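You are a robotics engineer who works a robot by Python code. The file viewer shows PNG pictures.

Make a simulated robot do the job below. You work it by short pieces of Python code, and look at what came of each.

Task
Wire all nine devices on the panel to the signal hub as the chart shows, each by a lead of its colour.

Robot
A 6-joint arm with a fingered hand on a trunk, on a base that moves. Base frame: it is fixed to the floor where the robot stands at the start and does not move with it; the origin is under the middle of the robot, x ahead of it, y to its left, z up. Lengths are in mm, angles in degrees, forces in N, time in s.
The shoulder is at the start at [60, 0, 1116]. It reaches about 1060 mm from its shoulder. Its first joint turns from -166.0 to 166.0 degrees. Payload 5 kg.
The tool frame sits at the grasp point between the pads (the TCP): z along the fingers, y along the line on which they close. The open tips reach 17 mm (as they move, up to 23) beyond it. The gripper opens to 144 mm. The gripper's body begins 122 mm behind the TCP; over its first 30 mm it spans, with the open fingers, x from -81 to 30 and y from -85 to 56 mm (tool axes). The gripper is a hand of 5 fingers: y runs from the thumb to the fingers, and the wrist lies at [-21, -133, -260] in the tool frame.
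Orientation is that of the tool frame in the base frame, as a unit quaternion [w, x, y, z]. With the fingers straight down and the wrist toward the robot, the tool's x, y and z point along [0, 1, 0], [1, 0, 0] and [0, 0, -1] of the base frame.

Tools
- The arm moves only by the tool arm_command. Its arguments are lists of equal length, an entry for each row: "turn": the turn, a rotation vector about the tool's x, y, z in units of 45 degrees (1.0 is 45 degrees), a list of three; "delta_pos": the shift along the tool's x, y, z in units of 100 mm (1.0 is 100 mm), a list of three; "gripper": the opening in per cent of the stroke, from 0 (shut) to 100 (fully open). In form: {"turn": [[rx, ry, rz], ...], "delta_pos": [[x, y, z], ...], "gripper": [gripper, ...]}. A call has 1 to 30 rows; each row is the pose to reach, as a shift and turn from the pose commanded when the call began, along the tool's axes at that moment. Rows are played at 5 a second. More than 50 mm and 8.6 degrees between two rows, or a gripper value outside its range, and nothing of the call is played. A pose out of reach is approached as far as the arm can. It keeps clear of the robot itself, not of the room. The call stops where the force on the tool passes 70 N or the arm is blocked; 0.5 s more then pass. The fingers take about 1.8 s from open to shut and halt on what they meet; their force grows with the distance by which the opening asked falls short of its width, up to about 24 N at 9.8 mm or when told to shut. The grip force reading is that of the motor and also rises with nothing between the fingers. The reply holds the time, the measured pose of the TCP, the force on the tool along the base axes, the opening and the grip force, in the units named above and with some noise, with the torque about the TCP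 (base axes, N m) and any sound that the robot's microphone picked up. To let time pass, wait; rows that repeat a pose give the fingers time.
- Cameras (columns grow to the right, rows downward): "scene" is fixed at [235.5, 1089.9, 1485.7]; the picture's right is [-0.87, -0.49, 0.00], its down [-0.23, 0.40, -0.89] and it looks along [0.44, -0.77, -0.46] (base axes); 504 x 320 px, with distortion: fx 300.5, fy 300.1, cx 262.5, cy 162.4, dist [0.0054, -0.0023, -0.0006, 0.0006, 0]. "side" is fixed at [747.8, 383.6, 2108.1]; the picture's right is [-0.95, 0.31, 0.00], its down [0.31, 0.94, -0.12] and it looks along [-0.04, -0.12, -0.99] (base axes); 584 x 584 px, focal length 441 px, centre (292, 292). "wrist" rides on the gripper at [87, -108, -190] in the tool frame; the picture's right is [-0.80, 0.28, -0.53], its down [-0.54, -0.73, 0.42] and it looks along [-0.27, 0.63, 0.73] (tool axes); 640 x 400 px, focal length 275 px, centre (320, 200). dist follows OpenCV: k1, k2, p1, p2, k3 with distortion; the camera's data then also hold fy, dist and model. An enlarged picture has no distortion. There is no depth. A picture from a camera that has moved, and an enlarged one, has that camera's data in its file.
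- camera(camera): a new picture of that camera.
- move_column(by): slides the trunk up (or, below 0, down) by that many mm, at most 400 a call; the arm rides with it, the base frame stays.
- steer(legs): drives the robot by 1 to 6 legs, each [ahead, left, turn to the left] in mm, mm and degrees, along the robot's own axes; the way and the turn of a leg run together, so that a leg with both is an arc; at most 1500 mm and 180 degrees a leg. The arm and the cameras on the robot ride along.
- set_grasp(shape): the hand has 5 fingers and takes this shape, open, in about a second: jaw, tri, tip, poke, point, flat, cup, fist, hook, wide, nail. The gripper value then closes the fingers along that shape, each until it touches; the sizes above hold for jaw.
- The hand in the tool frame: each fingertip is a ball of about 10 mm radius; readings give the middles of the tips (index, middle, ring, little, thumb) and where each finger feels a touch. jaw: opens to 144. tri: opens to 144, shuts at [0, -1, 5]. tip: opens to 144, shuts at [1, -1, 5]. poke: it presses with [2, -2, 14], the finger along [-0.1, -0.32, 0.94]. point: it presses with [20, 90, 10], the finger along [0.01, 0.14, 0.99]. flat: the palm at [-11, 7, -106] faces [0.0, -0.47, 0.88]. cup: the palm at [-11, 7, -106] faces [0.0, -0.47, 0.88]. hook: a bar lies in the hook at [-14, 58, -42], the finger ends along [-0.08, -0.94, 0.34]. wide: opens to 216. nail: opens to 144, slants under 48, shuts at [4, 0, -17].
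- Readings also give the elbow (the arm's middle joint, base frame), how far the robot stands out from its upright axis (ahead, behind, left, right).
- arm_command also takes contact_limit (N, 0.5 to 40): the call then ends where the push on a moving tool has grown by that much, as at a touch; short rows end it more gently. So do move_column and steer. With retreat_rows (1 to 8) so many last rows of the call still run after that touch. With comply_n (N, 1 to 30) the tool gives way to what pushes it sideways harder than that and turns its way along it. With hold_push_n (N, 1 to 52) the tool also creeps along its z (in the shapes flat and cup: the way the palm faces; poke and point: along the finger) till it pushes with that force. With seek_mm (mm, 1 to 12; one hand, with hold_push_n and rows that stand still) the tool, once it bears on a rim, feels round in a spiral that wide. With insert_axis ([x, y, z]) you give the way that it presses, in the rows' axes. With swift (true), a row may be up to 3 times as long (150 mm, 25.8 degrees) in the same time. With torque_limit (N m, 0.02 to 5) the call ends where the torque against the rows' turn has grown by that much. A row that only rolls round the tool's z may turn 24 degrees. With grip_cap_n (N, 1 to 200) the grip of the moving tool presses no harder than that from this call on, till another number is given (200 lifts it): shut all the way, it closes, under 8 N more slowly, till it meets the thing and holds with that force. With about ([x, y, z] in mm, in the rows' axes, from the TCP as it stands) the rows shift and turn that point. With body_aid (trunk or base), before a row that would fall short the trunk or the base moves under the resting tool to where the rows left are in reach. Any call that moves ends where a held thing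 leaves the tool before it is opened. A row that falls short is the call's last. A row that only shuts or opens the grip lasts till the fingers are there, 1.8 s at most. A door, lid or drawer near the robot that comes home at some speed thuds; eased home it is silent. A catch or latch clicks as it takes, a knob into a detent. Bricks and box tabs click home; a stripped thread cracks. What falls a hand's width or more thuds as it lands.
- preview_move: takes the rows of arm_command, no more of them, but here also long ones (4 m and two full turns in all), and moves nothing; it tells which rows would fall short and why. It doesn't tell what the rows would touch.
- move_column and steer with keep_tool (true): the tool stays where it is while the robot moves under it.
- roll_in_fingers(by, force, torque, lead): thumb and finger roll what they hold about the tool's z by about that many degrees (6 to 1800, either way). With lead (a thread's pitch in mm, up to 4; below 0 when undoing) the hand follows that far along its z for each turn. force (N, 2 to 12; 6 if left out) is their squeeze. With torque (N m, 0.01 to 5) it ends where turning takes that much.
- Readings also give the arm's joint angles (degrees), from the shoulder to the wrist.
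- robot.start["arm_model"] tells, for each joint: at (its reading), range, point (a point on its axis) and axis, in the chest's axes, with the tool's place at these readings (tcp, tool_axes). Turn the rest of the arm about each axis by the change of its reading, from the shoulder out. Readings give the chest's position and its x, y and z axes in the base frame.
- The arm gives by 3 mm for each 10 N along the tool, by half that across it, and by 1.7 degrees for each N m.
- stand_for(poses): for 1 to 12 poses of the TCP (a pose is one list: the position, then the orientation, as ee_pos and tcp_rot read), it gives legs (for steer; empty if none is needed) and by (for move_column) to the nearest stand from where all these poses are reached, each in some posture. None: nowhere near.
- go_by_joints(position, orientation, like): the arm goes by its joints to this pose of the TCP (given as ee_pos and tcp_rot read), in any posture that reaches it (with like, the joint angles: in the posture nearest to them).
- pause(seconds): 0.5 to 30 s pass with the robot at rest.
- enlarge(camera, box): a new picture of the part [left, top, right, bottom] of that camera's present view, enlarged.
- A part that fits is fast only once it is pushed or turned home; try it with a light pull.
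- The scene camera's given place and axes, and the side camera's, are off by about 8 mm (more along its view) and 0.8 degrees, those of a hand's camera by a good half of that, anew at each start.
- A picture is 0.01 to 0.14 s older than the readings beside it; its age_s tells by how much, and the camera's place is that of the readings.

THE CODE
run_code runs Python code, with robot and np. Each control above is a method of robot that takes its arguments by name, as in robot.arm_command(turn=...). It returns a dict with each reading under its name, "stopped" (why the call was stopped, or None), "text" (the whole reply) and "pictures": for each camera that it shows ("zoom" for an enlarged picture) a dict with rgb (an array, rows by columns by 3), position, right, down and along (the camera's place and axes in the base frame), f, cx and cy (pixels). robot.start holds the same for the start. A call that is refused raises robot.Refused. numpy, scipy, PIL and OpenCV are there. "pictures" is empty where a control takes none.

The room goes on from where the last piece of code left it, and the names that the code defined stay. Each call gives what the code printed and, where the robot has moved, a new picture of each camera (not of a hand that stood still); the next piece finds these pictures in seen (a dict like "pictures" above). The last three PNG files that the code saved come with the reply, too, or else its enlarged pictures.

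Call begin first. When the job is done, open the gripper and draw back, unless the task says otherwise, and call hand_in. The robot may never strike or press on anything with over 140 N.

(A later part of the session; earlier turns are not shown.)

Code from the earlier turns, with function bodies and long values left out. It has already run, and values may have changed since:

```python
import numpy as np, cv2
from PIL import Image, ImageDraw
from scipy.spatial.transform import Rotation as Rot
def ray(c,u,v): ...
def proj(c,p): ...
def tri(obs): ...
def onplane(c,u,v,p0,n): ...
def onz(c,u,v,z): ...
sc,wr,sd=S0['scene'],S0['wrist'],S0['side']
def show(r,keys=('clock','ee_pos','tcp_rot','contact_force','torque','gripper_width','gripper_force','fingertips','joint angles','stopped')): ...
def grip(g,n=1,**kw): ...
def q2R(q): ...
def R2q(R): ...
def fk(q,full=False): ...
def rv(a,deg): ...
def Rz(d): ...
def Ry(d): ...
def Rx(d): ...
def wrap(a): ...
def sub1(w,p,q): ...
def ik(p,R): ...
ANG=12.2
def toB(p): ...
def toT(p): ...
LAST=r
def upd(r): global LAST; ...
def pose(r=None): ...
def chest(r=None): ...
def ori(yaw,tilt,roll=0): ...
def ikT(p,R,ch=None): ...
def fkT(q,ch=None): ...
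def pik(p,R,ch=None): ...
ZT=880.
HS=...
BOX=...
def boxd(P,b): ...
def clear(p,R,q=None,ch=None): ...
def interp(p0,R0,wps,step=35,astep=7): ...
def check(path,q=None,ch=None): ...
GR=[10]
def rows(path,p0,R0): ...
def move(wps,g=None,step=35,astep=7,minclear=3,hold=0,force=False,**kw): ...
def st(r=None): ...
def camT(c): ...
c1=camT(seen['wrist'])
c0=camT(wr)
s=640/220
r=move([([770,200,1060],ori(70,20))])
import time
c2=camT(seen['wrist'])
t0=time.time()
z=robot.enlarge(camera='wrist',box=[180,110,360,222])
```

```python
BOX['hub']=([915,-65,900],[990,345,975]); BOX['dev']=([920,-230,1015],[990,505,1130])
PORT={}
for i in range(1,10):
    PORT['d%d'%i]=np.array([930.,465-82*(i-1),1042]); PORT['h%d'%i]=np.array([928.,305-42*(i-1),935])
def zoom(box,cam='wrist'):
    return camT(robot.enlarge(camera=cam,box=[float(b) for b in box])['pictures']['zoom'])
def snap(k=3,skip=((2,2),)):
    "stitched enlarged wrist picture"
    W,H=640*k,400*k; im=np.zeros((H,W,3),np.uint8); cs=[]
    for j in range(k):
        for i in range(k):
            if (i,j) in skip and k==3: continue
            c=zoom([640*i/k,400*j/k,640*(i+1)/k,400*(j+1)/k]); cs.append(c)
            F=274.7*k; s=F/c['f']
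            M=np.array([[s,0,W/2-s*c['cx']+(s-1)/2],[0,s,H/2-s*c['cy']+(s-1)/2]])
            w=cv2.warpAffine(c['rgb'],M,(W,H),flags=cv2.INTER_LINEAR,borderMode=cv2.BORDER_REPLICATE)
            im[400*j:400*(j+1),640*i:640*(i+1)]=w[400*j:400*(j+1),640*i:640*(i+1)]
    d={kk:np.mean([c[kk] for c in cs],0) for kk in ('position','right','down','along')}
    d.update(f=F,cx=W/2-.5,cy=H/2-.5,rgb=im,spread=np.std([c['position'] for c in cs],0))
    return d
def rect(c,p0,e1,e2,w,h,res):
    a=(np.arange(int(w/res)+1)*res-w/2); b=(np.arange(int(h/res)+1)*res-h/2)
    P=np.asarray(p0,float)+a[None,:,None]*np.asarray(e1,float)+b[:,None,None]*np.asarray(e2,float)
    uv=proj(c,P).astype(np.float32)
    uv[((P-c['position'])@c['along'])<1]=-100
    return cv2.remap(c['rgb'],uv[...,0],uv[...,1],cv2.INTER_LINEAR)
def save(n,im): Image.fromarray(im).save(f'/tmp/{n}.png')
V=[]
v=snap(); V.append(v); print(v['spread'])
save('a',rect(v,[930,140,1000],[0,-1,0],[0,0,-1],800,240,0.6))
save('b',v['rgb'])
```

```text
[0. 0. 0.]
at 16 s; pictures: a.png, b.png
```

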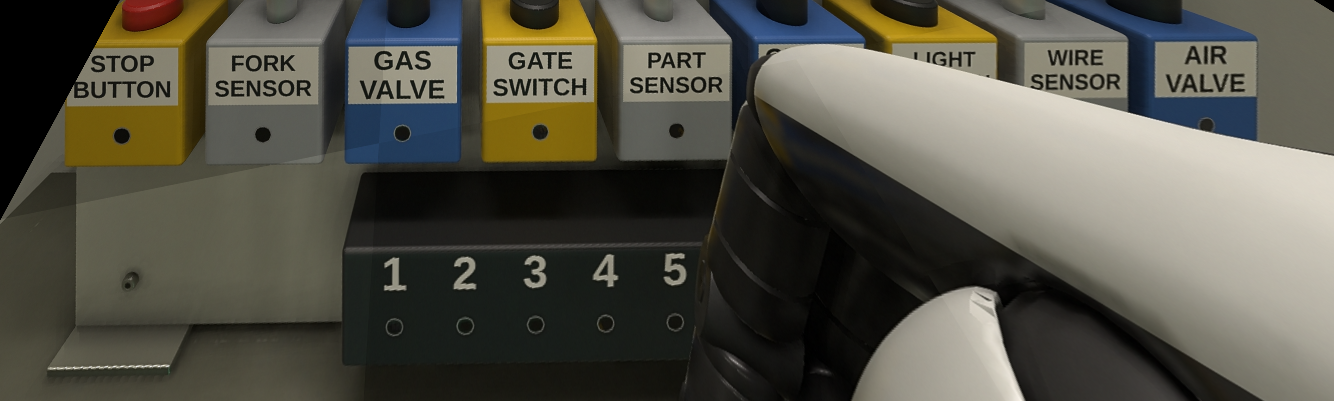

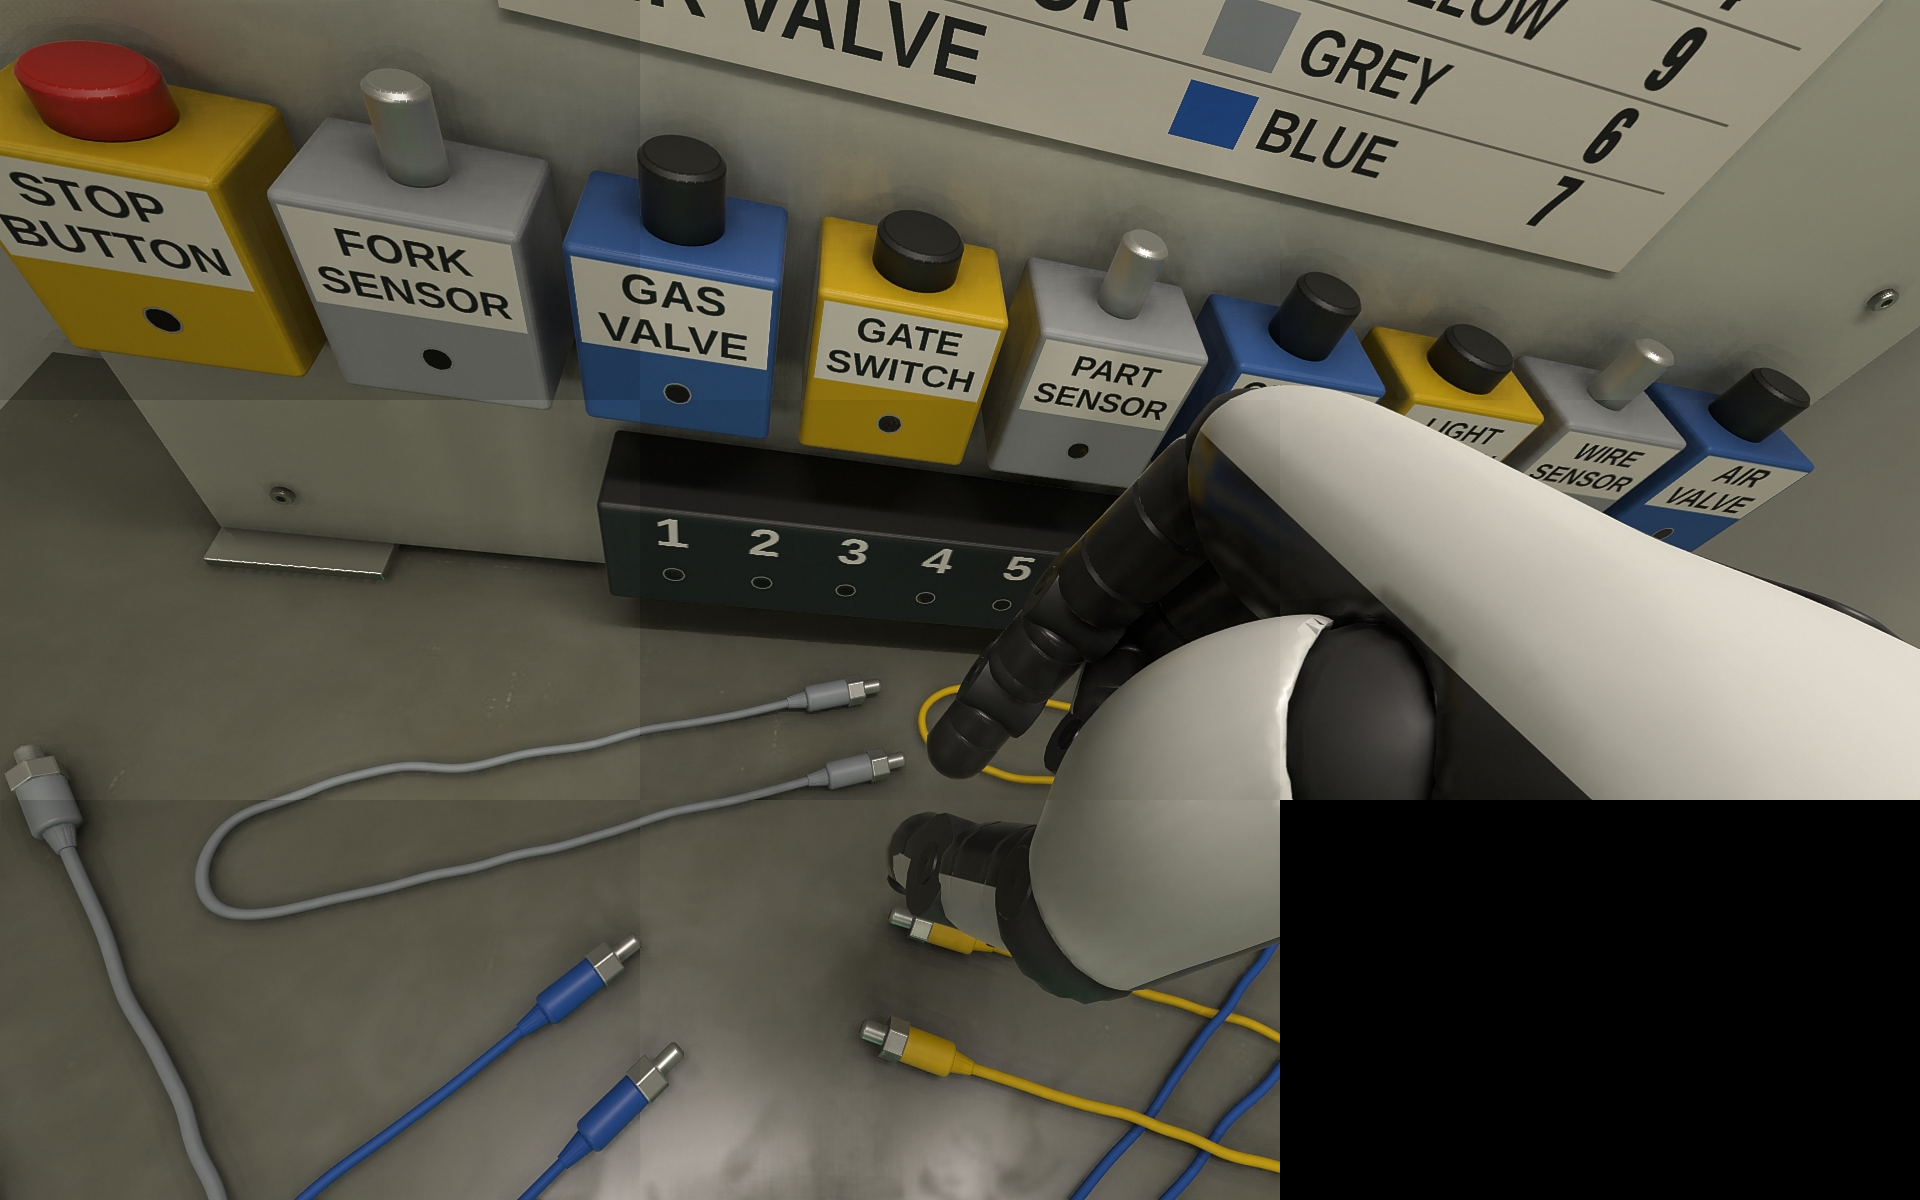

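```python
V[0]['pose']=pose()
poses=[([770,-20,1060],ori(70,25)),([800,-90,1020],ori(35,38)),([830,-120,1030],ori(0,38)),([830,40,990],ori(0,38)),([830,200,1000],ori(0,38)),([820,330,1040],ori(5,38)),([760,330,1090],ori(50,45,10)),([740,100,1060],ori(60,40,20)),([740,60,1100],ori(95,5,10))]
for p,R in poses:
    try:
        r=move([(p,R)],hold=2,minclear=25)
    except RuntimeError as e:
        print('skip',p,e); continue
    st(); v=snap(); v['pose']=pose(); V.append(v)
ims=[rect(v,[930,140,990],[0,-1,0],[0,0,-1],800,150,0.6) for v in V]
save('a',np.vstack(ims[:5])); save('b',np.vstack(ims[5:]))
```

```text
t 18.3 p [ 768.9  -19.3 1059.3] F [-0.4 -0.5 -0.4] w 11.7 gf 0.1 q [32, 15, 0, 104, 38, 43, -48]
t 20.2 p [ 802.2  -89.7 1017.1] F [-0.5  0.1 -0.7] w 11.7 gf 0.0 q [32, 17, 0, 112, 85, 14, -50]
skip [830, -120, 1030] {'ok': False, 'margin': 34, 'jump': 63, 'clear': (87.5, 'dev', 0), 'q': array([ 18.,  20.,   0., 107., 113., -30., -24.])}
skip [830, 40, 990] {'ok': False, 'margin': 29, 'jump': 73, 'clear': (87.3, 'hub', 0), 'q': array([ -1.,  20.,   0., 113., 113., -45.,  -3.])}
skip [830, 200, 1000] {'ok': False, 'margin': 26, 'jump': 81, 'clear': (87.5, 'dev', 0), 'q': array([-19.,  23.,   0., 107., 129., -61.,   4.])}
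skip [820, 330, 1040] {'ok': False, 'margin': 20, 'jump': 89, 'clear': (93.4, 'dev', 0), 'q': array([-31.,  24.,   0., 100., 139., -71.,   3.])}
t 23.5 p [ 758.8  326.1 1092.7] F [ 0.4  0.1 -0.4] w 11.7 gf 0.1 q [-10, -3, 0, 125, -14, 10, 78]
t 25.8 p [ 740.   101.8 1058.1] F [ 0.4  0.5 -0.6] w 11.7 gf 0.1 q [25, 10, 0, 112, 34, 49, -19]
t 28.1 p [ 742.3   60.9 1100.6] F [-0.5 -0.7 -0.4] w 11.7 gf 0.1 q [18, 12, 0, 94, 1, 60, -45]
at 28 s; pictures: scene, wrist, side, a.png, b.png
```

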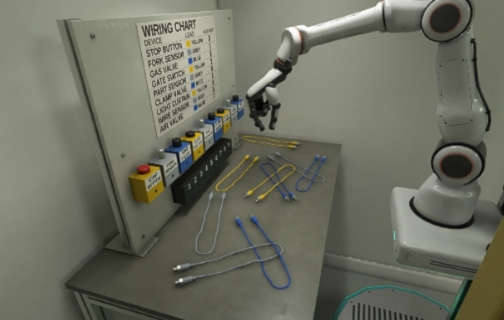

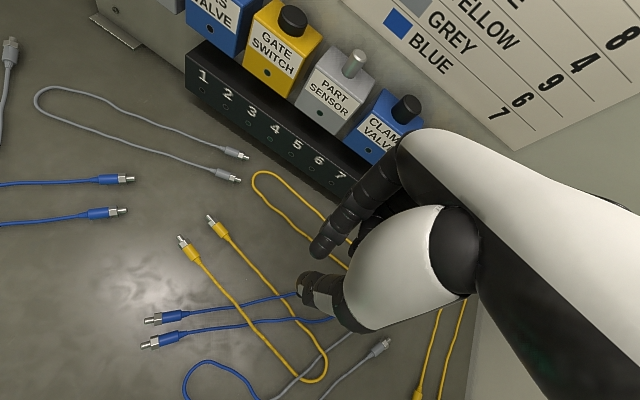

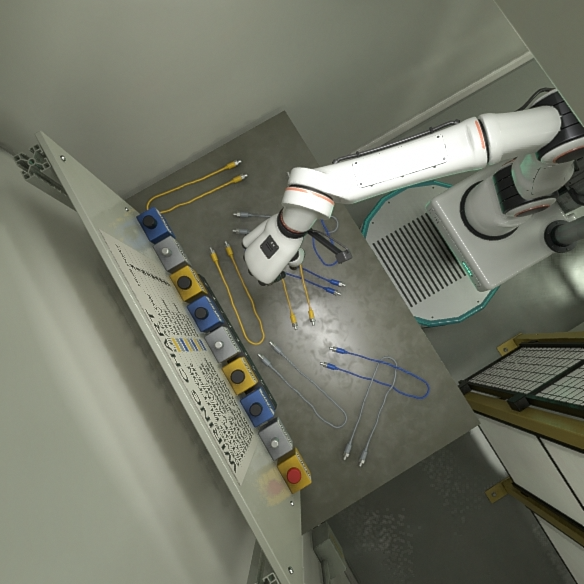

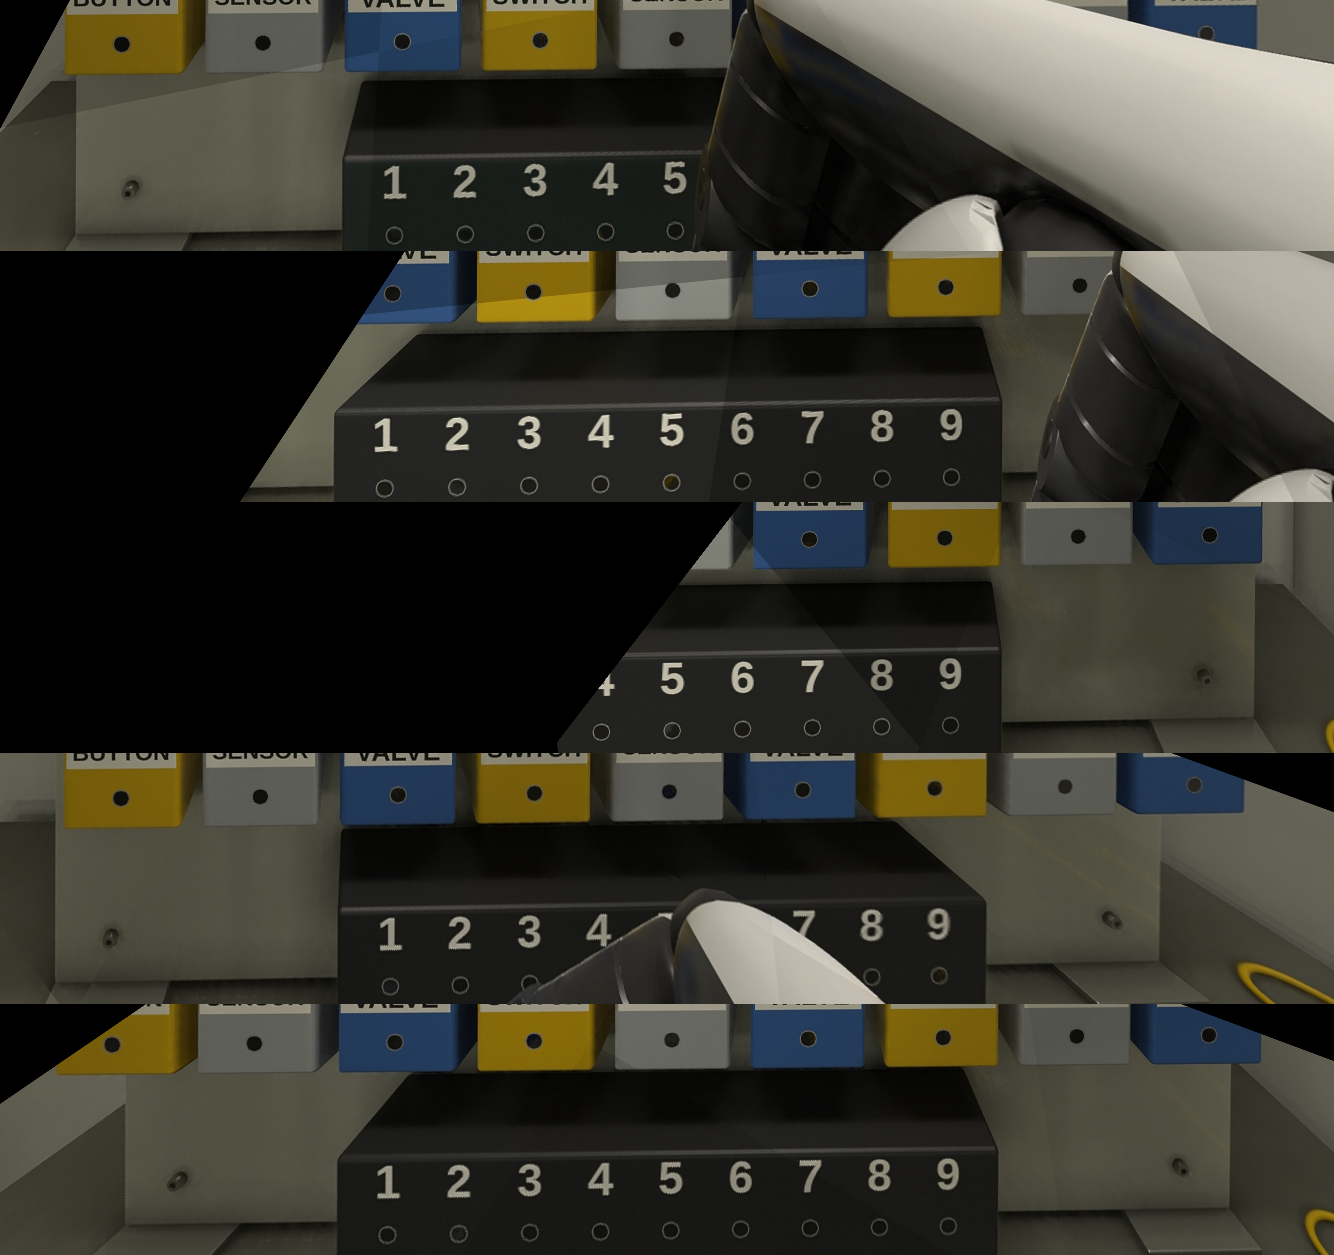

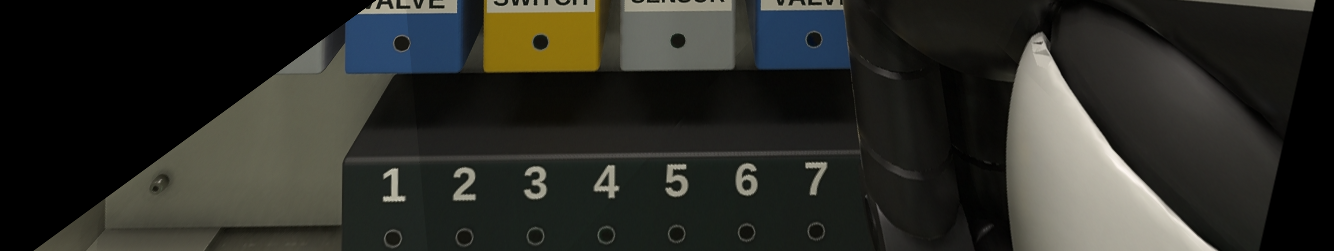

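```python
r=move([([740,100,1080],ori(0,10))],minclear=25)
for p,R in [([830,-120,1030],ori(0,38)),([850,20,980],ori(0,38)),([850,180,980],ori(0,38)),([840,370,1040],ori(0,38))]:
    r=move([(p,R)],hold=2,minclear=25)
    st(); v=snap(); v['pose']=pose(); V.append(v)
def ringfind(c,p0,half=12,res=0.15):
    im=rect(c,p0,[0,-1,0],[0,0,-1],2*half+16,2*half+16,res); g=im.astype(np.float32).max(2)
    n=int(7/res); yy,xx=np.mgrid[-n:n+1,-n:n+1]*res; rr=np.hypot(xx,yy)
    return im,g,rr,n
def findport(c,name,p0,half=12,res=0.15):
    im,g,rr,n=ringfind(c,p0,half,res)
    if name[0]=='h': T=np.exp(-((rr-4.9)/0.45)**2)
    else: T=1/(1+np.exp(-(rr-4.5)/0.25))
    m=cv2.matchTemplate(g,T.astype(np.float32),cv2.TM_CCOEFF_NORMED)
    j,i=np.unravel_index(m.argmax(),m.shape)
    P=np.asarray(p0,float)+np.array([0,-((i+n)*res-half-8),-((j+n)*res-half-8)])
    return P,float(m.max()),im,(i+n,j+n)
OBS=[]
for k,v in enumerate(V):
    s=''
    for n,p in PORT.items():
        uv=proj(v,p)
        if not(20<uv[0]<1900 and 20<uv[1]<1180): continue
        P,sc_,im,ij=findport(v,n,p,half=14)
        s+=f' {n}:{sc_:.2f}'
        OBS.append((k,n,proj(v,P),sc_))
    print(k,s)
save('a',V[-2]['rgb'])
```

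```text
t 33.9 p [ 827.7 -119.4 1029.9] F [-0.5  1.2  0.1] w 11.8 gf 0.1 q [18, 19, 0, 107, -82, 30, 139]
t 35.4 p [851.8  17.6 980.1] F [-0.7 -0.9  0.4] w 11.8 gf 0.0 q [2, 24, 0, 109, -91, 43, 154]
t 37.0 p [849.7 181.4 979.2] F [0.2 0.2 0.5] w 11.8 gf 0.0 q [-16, 26, 0, 105, -85, 58, 152]
t 38.8 p [ 836.5  369.3 1043. ] F [ 1.1 -0.2 -0.5] w 11.8 gf 0.1 q [-34, 31, 0, 88, -80, 81, 140]
0  d1:0.98 h1:0.93 d2:0.99 h2:0.91 d3:0.97 h3:0.89 d4:0.99 h4:0.91 d5:0.99 h5:0.89 d6:0.39 h6:0.22 d7:0.08 h7:0.20 d8:0.23 h8:0.21 d9:0.58 h9:0.19
1  h1:0.92 h2:0.93 d3:0.92 h3:0.93 d4:0.96 h4:0.92 d5:0.95 h5:0.90 d6:0.97 h6:0.91 d7:0.99 h7:0.90 d8:0.99 h8:0.88 d9:0.43 h9:0.89
2  h4:0.91 h5:0.88 d6:0.96 h6:0.88 d7:0.99 h7:0.86 d8:0.98 h8:0.86 d9:0.95 h9:0.85
3  d1:0.99 h1:0.90 d2:0.99 h2:0.89 d3:0.97 h3:0.55 d4:0.99 h4:0.27 d5:0.99 h5:0.23 d6:0.97 h6:0.20 d7:0.99 h7:0.16 d8:0.98 h8:0.18 d9:0.96 h9:0.74
4  d1:0.97 h1:0.90 d2:0.99 h2:0.90 d3:0.98 h3:0.89 d4:0.99 h4:0.90 d5:0.99 h5:0.90 d6:0.96 h6:0.89 d7:0.99 h7:0.89 d8:0.99 h8:0.88 d9:0.96 h9:0.85
5  h1:0.91 h2:0.90 d3:0.97 h3:0.91 d4:0.99 h4:0.90 d5:0.99 h5:0.90 d6:0.96 h6:0.89 d7:0.38 h7:0.89 d8:0.37 h8:0.26 d9:0.44 h9:0.19
6  d7:0.99 d8:0.98 d9:0.94 h9:0.70
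7  d5:0.95 d6:0.96 h6:0.72 d7:0.99 h7:0.67 d8:0.95 h8:0.57 d9:0.51 h9:0.56
8  h2:0.90 d3:0.96 h3:0.80 d4:0.98 h4:0.82 d5:0.98 h5:0.78 d6:0.95 h6:0.73 d7:0.99 h7:0.38 d8:0.55 h8:0.67 d9:0.53 h9:0.26
9  d1:0.98 h1:0.80 d2:0.98 h2:0.74 d3:0.96 h3:0.56 d4:0.99 h4:0.63 d5:0.98 h5:0.57 d6:0.90 h6:0.28 d7:0.54 h7:0.28 d8:0.57 h8:0.41 d9:0.37 h9:0.18
at 39 s; pictures: scene, wrist, side, a.png
```

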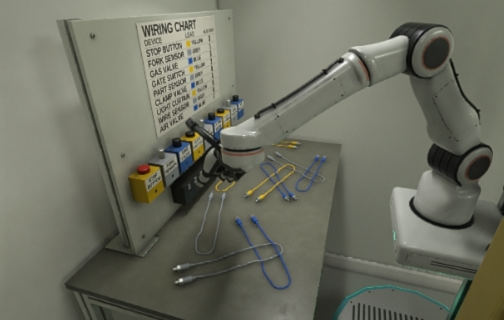

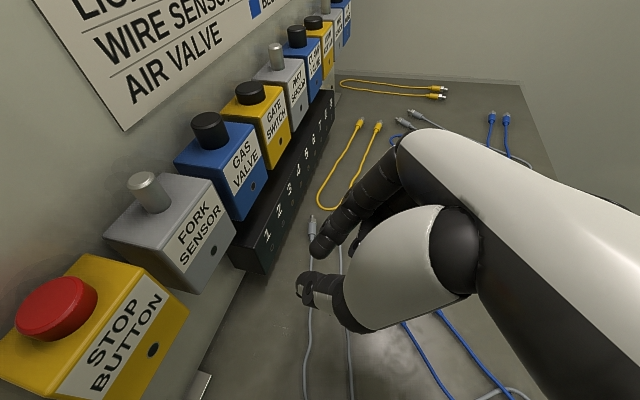

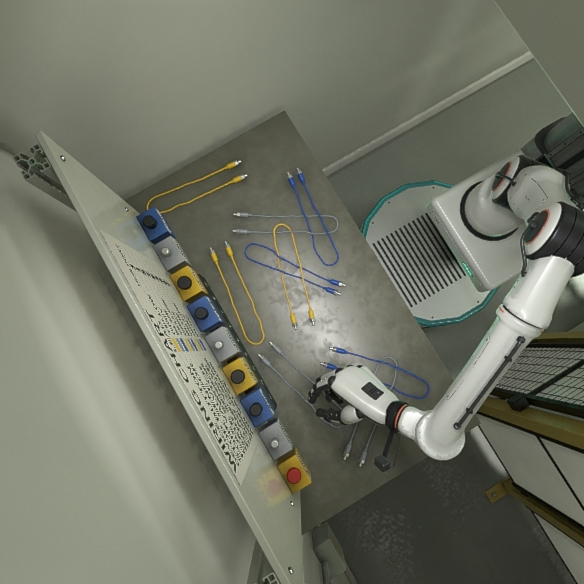

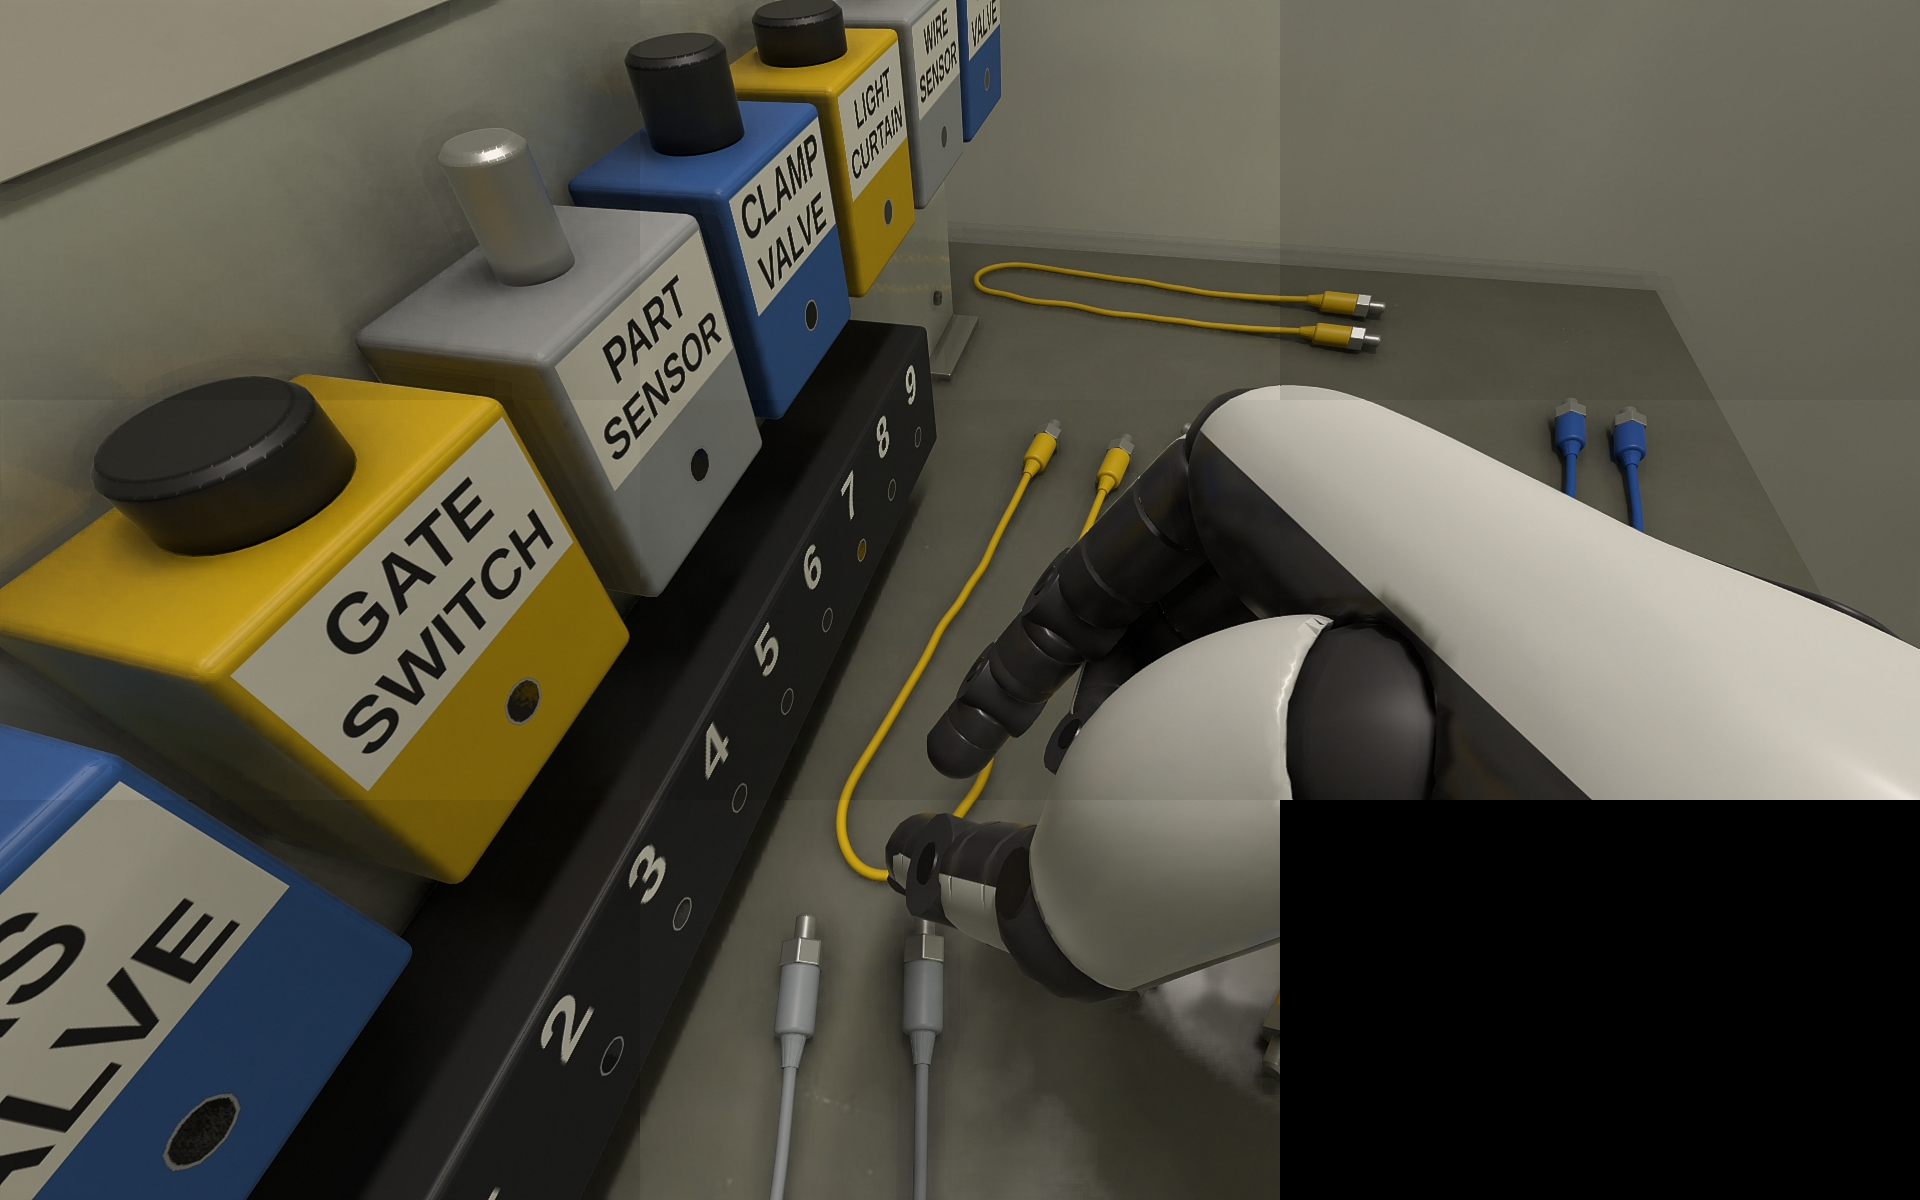

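```python
from scipy.optimize import least_squares
def corr(c,h=None):
    h=HE if h is None else h
    Rc=np.array([c['right'],c['down'],c['along']]).T
    U,_,Vt=np.linalg.svd(Rc);Rc=U@Vt
    d=dict(c); d['position']=c['position']+Rc@h[:3]
    R=Rc@Rot.from_rotvec(np.radians(h[3:6])).as_matrix()
    d['right'],d['down'],d['along']=R.T
    if len(h)>6: d['f']=c['f']*(1+h[6]/100)
    return d
names=list(PORT)
good=[o for o in OBS if o[3]>(0.78 if o[1][0]=='h' else 0.9)]
def res(x,nh=6):
    h=x[:nh];P=x[nh:].reshape(-1,3); cs=[corr(v,h) for v in V]
    return np.concatenate([proj(cs[k],P[names.index(n)])-uv for k,n,uv,_ in good])
for nh in (7,6):
    x0=np.r_[np.zeros(nh),np.array([PORT[n] for n in names]).ravel()]
    so=least_squares(res,x0,loss='soft_l1',f_scale=0.7,args=(nh,))
    e=res(so.x,nh).reshape(-1,2); print(so.x[:nh],np.sqrt((e**2).mean()),np.abs(e).max())
HE=so.x[:6].copy(); PP=dict(zip(names,so.x[6:].reshape(-1,3)))
for n in sorted(PP): print(n,PP[n])
for k in range(len(V)): 
    ee=np.array([e[i] for i,o in enumerate(good) if o[0]==k]); print(k,len(ee),ee.mean(0),ee.std(0))
```

```text
[-2.8  -5.82  1.34 -0.25  0.58 -0.08 -0.57] 1.7562820617352681 8.571120676157989
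[-2.76 -5.03  0.07 -0.13  0.54 -0.07] 1.8113192729737522 9.239112484094221
d1 [ 928.81  462.71 1043.64]
d2 [ 929.62  380.56 1044.24]
d3 [ 930.72  299.15 1044.  ]
d4 [ 931.34  217.29 1044.32]
d5 [ 932.79  135.46 1044.7 ]
d6 [ 935.68   52.93 1042.96]
d7 [ 936.37  -28.7  1043.51]
d8 [ 937.57 -110.65 1043.8 ]
d9 [ 938.56 -192.53 1043.83]
h1 [930.23 302.66 929.34]
h2 [930.78 261.02 929.27]
h3 [931.32 219.16 929.28]
h4 [933.55 177.23 927.24]
h5 [933.99 135.09 927.59]
h6 [936.63  93.84 925.6 ]
h7 [936.77  51.56 926.21]
h8 [937.39   9.28 926.27]
h9 [937.55 -32.86 926.95]
0 10 [-1.96  1.06] [0.7 0.3]
1 15 [ 0.92 -0.39] [1.02 0.46]
2 10 [-0.21  0.19] [0.43 1.15]
3 11 [-0.17 -0.22] [0.41 0.34]
4 18 [0.76 1.47] [0.66 0.56]
5 11 [ 0.6  -1.94] [0.78 0.75]
6 3 [-1.04  0.29] [0.68 0.3 ]
7 4 [2.43 2.71] [1.78 1.23]
8 9 [-1.78 -5.02] [1.61 2.12]
9 6 [-0.71 -0.38] [0.41 0.99]
at 39 s; pictures: none, as the robot has not moved
```

```python
for k,v in enumerate(V):
    p,R=v['pose']; Rc=np.array([v['right'],v['down'],v['along']]).T
    print(k,R.T@(v['position']-p),np.degrees(Rot.from_matrix(R.T@Rc).as_rotvec()),v['spread'])
for i in range(4):
    r=upd(robot.pause(seconds=0.5))
    c=zoom([100,240,260,340]); P,s_,_,_=findport(corr(c),'d2',PP['d2'],half=5)
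    print(r['ee_pos'],r['tcp_rot'],c['position'],np.round(c['along'],4).tolist(),P,s_)
save('a',c['rgb'])
```

```text
0 [  86.81 -108.19 -190.43] [-35.13  45.78 142.05] [0. 0. 0.]
1 [  87.18 -107.52 -189.49] [-34.91  45.79 142.23] [0. 0. 0.]
2 [  87.09 -107.4  -188.42] [-34.9   45.99 142.27] [0. 0. 0.]
3 [  86.29 -108.12 -188.92] [-35.    45.85 142.27] [0. 0. 0.]
4 [  88.23 -108.4  -188.99] [-35.14  45.9  142.29] [0. 0. 0.]
5 [  88.11 -106.57 -187.93] [-34.91  45.55 142.38] [0. 0. 0.]
6 [  87.49 -108.43 -190.15] [-35.19  45.96 142.21] [0. 0. 0.]
7 [  87.27 -108.77 -189.6 ] [-34.95  45.69 142.13] [0. 0. 0.]
8 [  85.47 -109.3  -190.72] [-35.19  45.84 142.18] [0. 0. 0.]
9 [  85.83 -108.5  -190.21] [-35.04  46.03 142.13] [0. 0. 0.]
[739.4, 537.8, 1043.1] [-0.035, 0.94, 0.104, 0.324] [ 787.68  477.43 1246.2 ] [0.2442, -0.6257, -0.7408] [ 929.62  381.71 1046.14] 0.9739425778388977
[739.4, 537.8, 1043.1] [-0.035, 0.94, 0.104, 0.324] [ 787.66  477.33 1246.2 ] [0.2442, -0.6257, -0.7409] [ 929.62  381.71 1046.14] 0.9757121801376343
[739.4, 537.8, 1043.1] [-0.035, 0.94, 0.104, 0.324] [ 787.66  477.33 1246.2 ] [0.2441, -0.6257, -0.7409] [ 929.62  381.71 1046.14] 0.9756924510002136
[739.4, 537.8, 1043.0] [-0.035, 0.94, 0.104, 0.324] [ 787.66  477.33 1246.2 ] [0.2441, -0.6257, -0.7409] [ 929.62  381.71 1046.14] 0.9755851030349731
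at 41 s; pictures: scene, wrist, side, a.png
```

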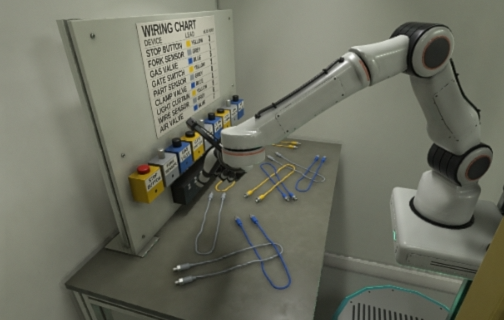

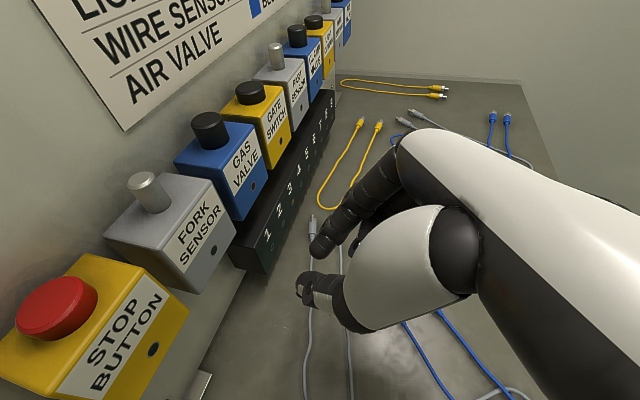

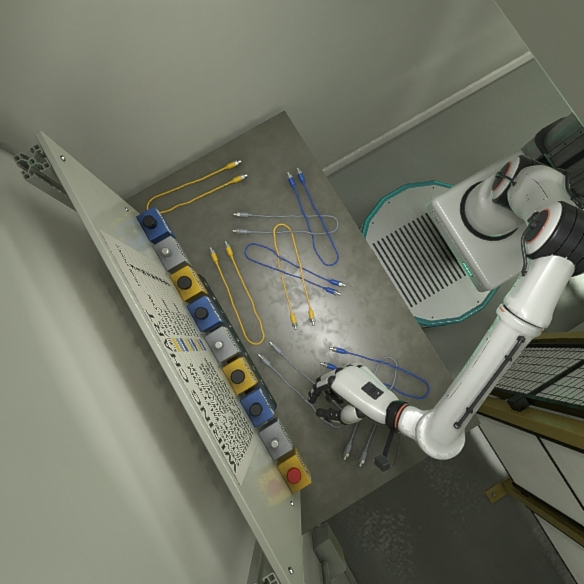

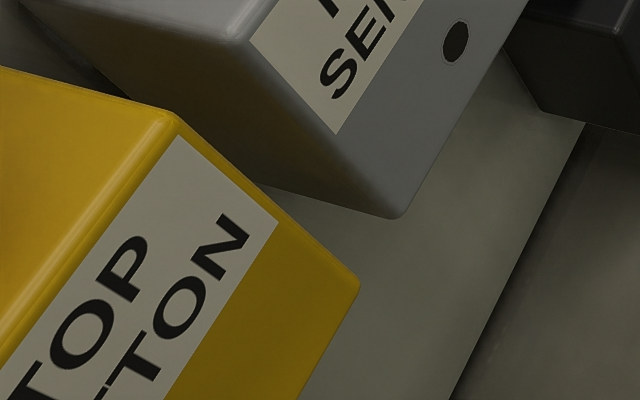

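```python
def settle(s=1.0): return upd(robot.pause(seconds=s))
V=[]
def take():
    settle(1.0); v=snap(); v['pose']=pose(); V.append(v); st()
take()
for wps in [[([850,180,980],ori(0,38))],[([850,20,980],ori(0,38))],[([830,-120,1030],ori(0,38))],[([740,100,1080],ori(0,10)),([740,60,1100],ori(95,5,10))],[([740,100,1060],ori(60,40,20))],[([790,-70,1020],ori(50,30,0))],[([800,200,1020],ori(70,20))],[([790,330,1050],ori(40,20,0))]]:
    move(wps,minclear=25); take()
OBS=[]
for k,v in enumerate(V):
    for n,p in PP.items():
        uv=proj(corr(v),p)
        if not(20<uv[0]<1900 and 20<uv[1]<1180): continue
        P,sc_,im,ij=findport(corr(v),n,p,half=8)
        OBS.append((k,n,proj(corr(v),P),sc_))
good=[o for o in OBS if o[3]>(0.78 if o[1][0]=='h' else 0.9)]
for nh in (7,6):
    x0=np.r_[np.zeros(nh),np.array([PORT[n] for n in names]).ravel()]
    so=least_squares(res,x0,loss='soft_l1',f_scale=0.7,args=(nh,))
    e=res(so.x,nh).reshape(-1,2); print(so.x[:nh],np.sqrt((e**2).mean()),np.abs(e).max())
HE=so.x[:6].copy(); PP=dict(zip(names,so.x[6:].reshape(-1,3)))
for n in sorted(PP): print(n,PP[n])
for k,v in enumerate(V): 
    p,R=v['pose']; Rc=np.array([v['right'],v['down'],v['along']]).T
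    ee=np.array([e[i] for i,o in enumerate(good) if o[0]==k]); print(k,len(ee),ee.mean(0),ee.std(0),R.T@(v['position']-p),np.degrees(Rot.from_matrix(R.T@Rc).as_rotvec()))
save('a',rect(corr(V[-2]),[750,200,880],[0,-1,0],[-1,0,0],700,450,0.5))
```

```text
t 41.8 p [ 836.4  369.4 1043.1] F [-0.1  1.5  0.5] w 11.8 gf 0.1 q [-34, 30, 0, 89, -80, 81, 140]
t 44.5 p [849.8 179.1 976.6] F [-0.9 -0.1 -0.5] w 11.8 gf 0.0 q [-16, 26, 0, 106, -85, 58, 153]
t 46.9 p [851.8  21.7 980. ] F [ 0.2  0.7 -0.7] w 11.8 gf 0.1 q [2, 24, 0, 109, -90, 43, 154]
t 49.4 p [ 829.6 -121.6 1028.1] F [-0.  -0.5 -0.1] w 11.8 gf 0.0 q [18, 20, 0, 107, -83, 29, 141]
t 55.1 p [ 739.5   61.  1101.6] F [0.2 0.3 1.2] w 11.8 gf 0.1 q [18, 11, 0, 95, 2, 60, -46]
t 59.2 p [ 740.3   99.2 1061.1] F [-0.4 -0.2 -1.4] w 11.8 gf 0.1 q [25, 10, 0, 111, 33, 49, -18]
t 62.0 p [ 788.2  -70.  1017.8] F [ 0.1 -0.9 -1. ] w 11.8 gf 0.1 q [33, 18, 0, 108, 54, 25, -40]
t 65.8 p [ 800.3  201.6 1022.7] F [ 0.7  1.2 -0.6] w 11.8 gf 0.1 q [3, 11, 0, 113, 13, 19, 4]
t 68.5 p [ 790.2  328.6 1049.1] F [-0.4  0.4 -1. ] w 11.8 gf 0.1 q [-23, 12, 0, 107, -62, 48, 100]
[-3.32 -5.26 -1.7  -0.11  0.58 -0.04  0.2 ] 0.982058661993477 3.4095531537931265
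[-3.24 -5.53 -1.36 -0.15  0.58 -0.04] 0.9874237488939144 3.468691564425626
d1 [ 930.05  463.87 1044.45]
d2 [ 930.48  381.9  1045.1 ]
d3 [ 931.48  299.94 1044.97]
d4 [ 932.63  218.07 1044.97]
d5 [ 933.75  135.83 1045.06]
d6 [ 934.64   53.94 1045.26]
d7 [ 936.1   -28.33 1044.9 ]
d8 [ 937.41 -110.49 1044.81]
d9 [ 938.81 -193.06 1044.55]
h1 [931.49 303.71 930.14]
h2 [931.92 261.95 929.75]
h3 [932.14 220.12 930.51]
h4 [932.69 178.21 930.49]
h5 [933.21 136.17 930.42]
h6 [934.14  93.9  930.03]
h7 [933.82  52.14 931.59]
h8 [934.69  10.34 930.68]
h9 [935.81 -32.28 929.81]
0 9 [0.18 1.46] [0.51 0.66] [  87.45 -107.94 -189.66] [-35.08  45.84 142.25]
1 13 [-0.7  -0.76] [0.26 0.39] [  85.48 -109.83 -189.82] [-35.02  45.92 142.11]
2 9 [-0.05  0.37] [0.35 0.96] [  86.   -108.05 -190.12] [-35.01  45.9  142.28]
3 4 [0.19 0.34] [0.27 0.24] [  85.86 -109.12 -190.16] [-34.92  45.88 142.18]
4 11 [-1.69 -0.28] [0.35 0.24] [  87.1  -108.65 -189.78] [-35.07  45.8  142.33]
5 17 [-0.65 -0.11] [0.77 0.51] [  85.62 -108.99 -188.77] [-34.91  46.02 142.15]
6 12 [ 1.97 -0.13] [1.15 0.31] [  87.22 -108.39 -189.37] [-34.95  45.81 142.17]
7 11 [0.49 0.33] [0.71 0.51] [  88.   -108.21 -188.89] [-34.89  46.03 142.17]
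8 15 [0.59 0.08] [0.44 0.36] [  87.03 -109.74 -187.68] [-34.97  46.08 142.07]
at 68 s; pictures: scene, wrist, side, a.png
```

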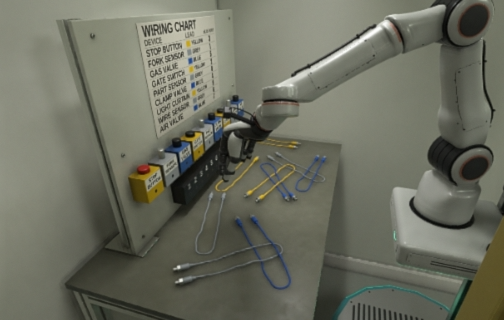

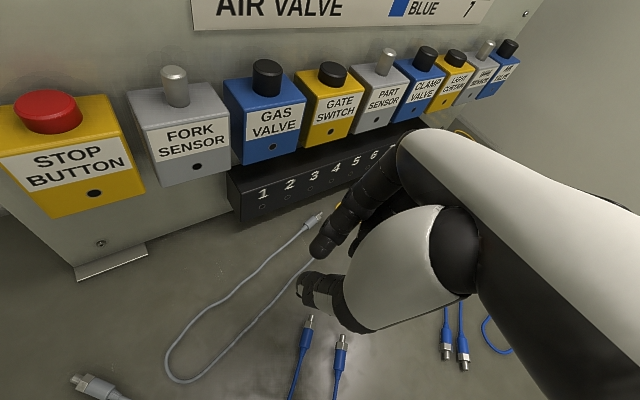

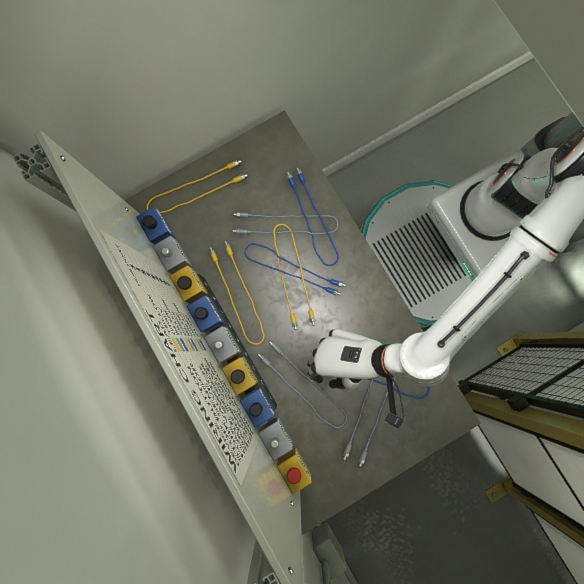

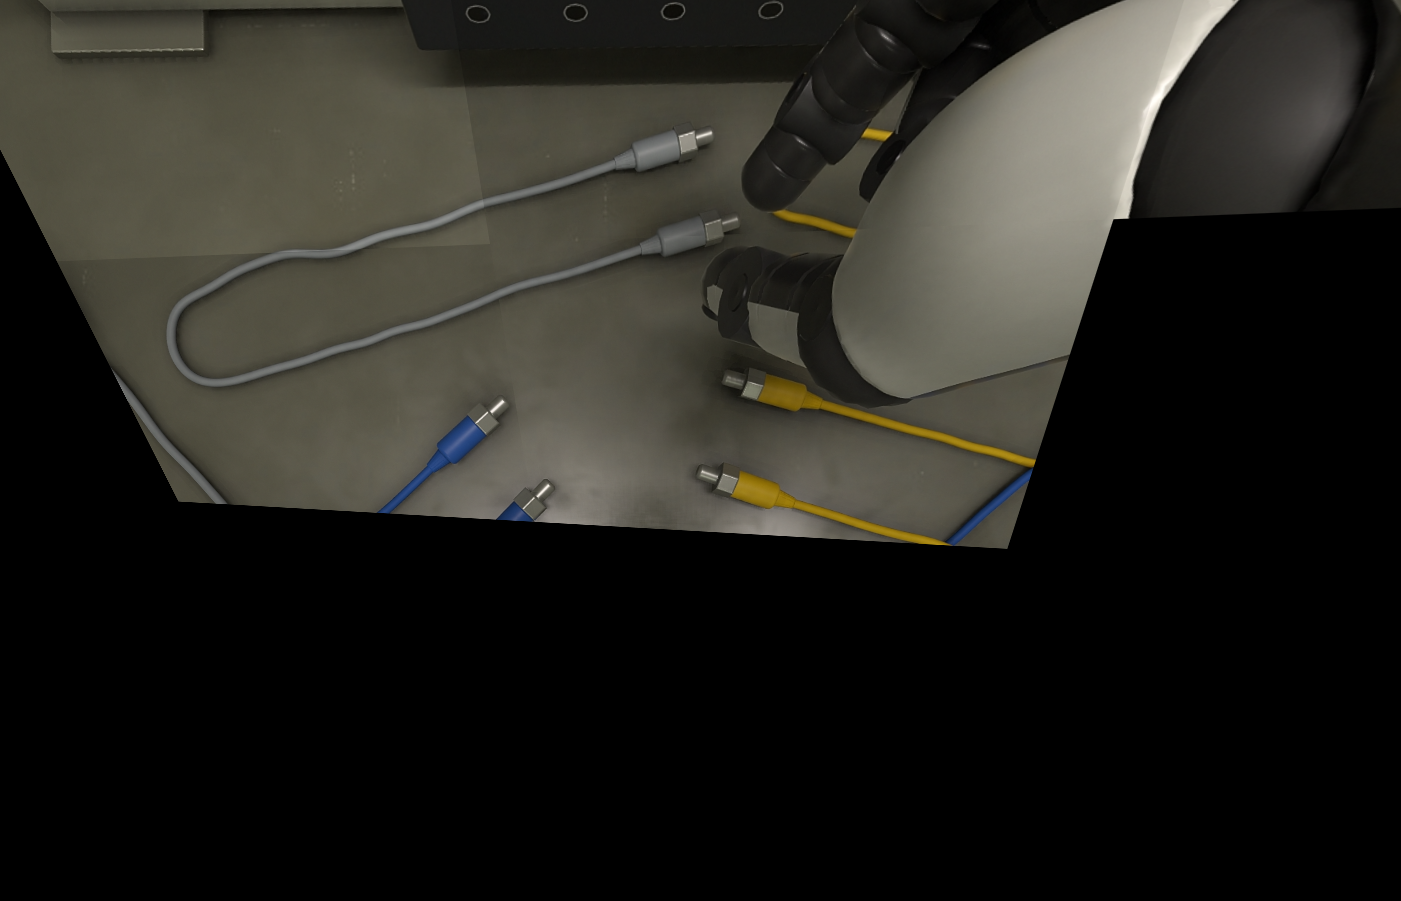

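```python
CT=np.mean([v['pose'][1].T@(v['position']-v['pose'][0]) for v in V],0)
CR=Rot.from_matrix([v['pose'][1].T@np.array([v['right'],v['down'],v['along']]).T for v in V]).mean().as_matrix()
print(CT)
def grid(g):
    x0,y0,zd,a,dzh,dxh,pd,ph=g; Rg=Rz(a); G={}
    for i in range(1,10):
        G['d%d'%i]=np.array([x0,y0,zd])+Rg@np.array([0,-(i-5)*pd,0]); G['h%d'%i]=np.array([x0,y0,zd])+Rg@np.array([dxh,-(i-5)*ph,dzh])
    return G
def viewmix(v,w):
    d=dict(v);p,R=v['pose']
    d['position']=(1-w)*v['position']+w*(p+R@CT)
    M=(1-w)*np.array([v['right'],v['down'],v['along']]).T+w*(R@CR); d['right'],d['down'],d['along']=M.T
    return d
for w in (1,0.5,-0.3,0):
    VV=[viewmix(v,w) for v in V]
    def res2(x):
        G=grid(x[6:]); cs=[corr(v,x[:6]) for v in VV]
        return np.concatenate([proj(cs[k],G[n])-uv for k,n,uv,_ in good])
    so=least_squares(res2,np.r_[HE,933.7,136,1045,0.7,-115,0,82,42],loss='soft_l1',f_scale=1.0)
    e=res2(so.x); print(w,so.x,np.sqrt((e**2).mean()))
```

```text
[  86.64 -108.77 -189.36]
1 [  -2.06   -6.91   -0.59   -0.24    0.51   -0.08  933.78  134.62 1045.46    0.78 -114.36   -0.37   81.79   41.86] 1.5616521144881865
0.5 [  -2.75   -6.07   -0.99   -0.19    0.55   -0.06  933.79  135.35 1045.26    0.77 -114.59   -0.39   81.89   41.92] 0.9151093369507446
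-0.3 [  -3.74   -4.91   -1.61   -0.1     0.62   -0.01  933.82  136.31 1044.88    0.76 -114.94   -0.34   82.08   42.05] 1.4885126680015217
0 [  -3.33   -5.54   -1.5    -0.15    0.59   -0.04  933.81  135.94 1045.11    0.76 -114.84   -0.37   82.01   42.  ] 1.0596907686720523
at 68 s; pictures: none, as the robot has not moved
```

```python
VV=[viewmix(v,0.35) for v in V]
so=least_squares(res2,np.r_[HE,933.7,136,1045,0.7,-115,0,82,42],loss='soft_l1',f_scale=1.0); print(so.x)
HE=so.x[:6].copy(); G=grid(so.x[6:]); da=so.x[9]
M=Rz(-da); ANG+=da; TF=Rz(ANG)
PP={n:M@p for n,p in G.items()}
for v in VV:
    for k in ('position','right','down','along'): v[k]=M@v[k]
    v['pose']=(M@v['pose'][0],M@v['pose'][1])
V=VV
print(ANG,PP['d5'],PP['h5'],PP['h1'],PP['d1'])
XF=PP['d5'][0]
ims=[]
for z in (878,883,888,893):
    ims.append(np.hstack([rect(corr(V[k]),[878,205,z],[0,-1,0],[-1,0,0],90,80,0.25) for k in (1,4,5,7)]))
im=np.vstack(ims)
for k in range(4):
    im[:,k*361+240]=(255,0,0); im[k*321+60,:]=(255,0,0)
save('a',im)
```

```text
[  -2.92   -5.88   -1.16   -0.17    0.56   -0.05  933.79  135.54 1045.22    0.76 -114.68   -0.39   81.92   41.94]
12.963984728558678 [ 935.51  123.08 1045.22] [935.13 123.08 930.54] [935.13 290.85 930.54] [ 935.51  450.76 1045.22]
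at 68 s; pictures: a.png
```

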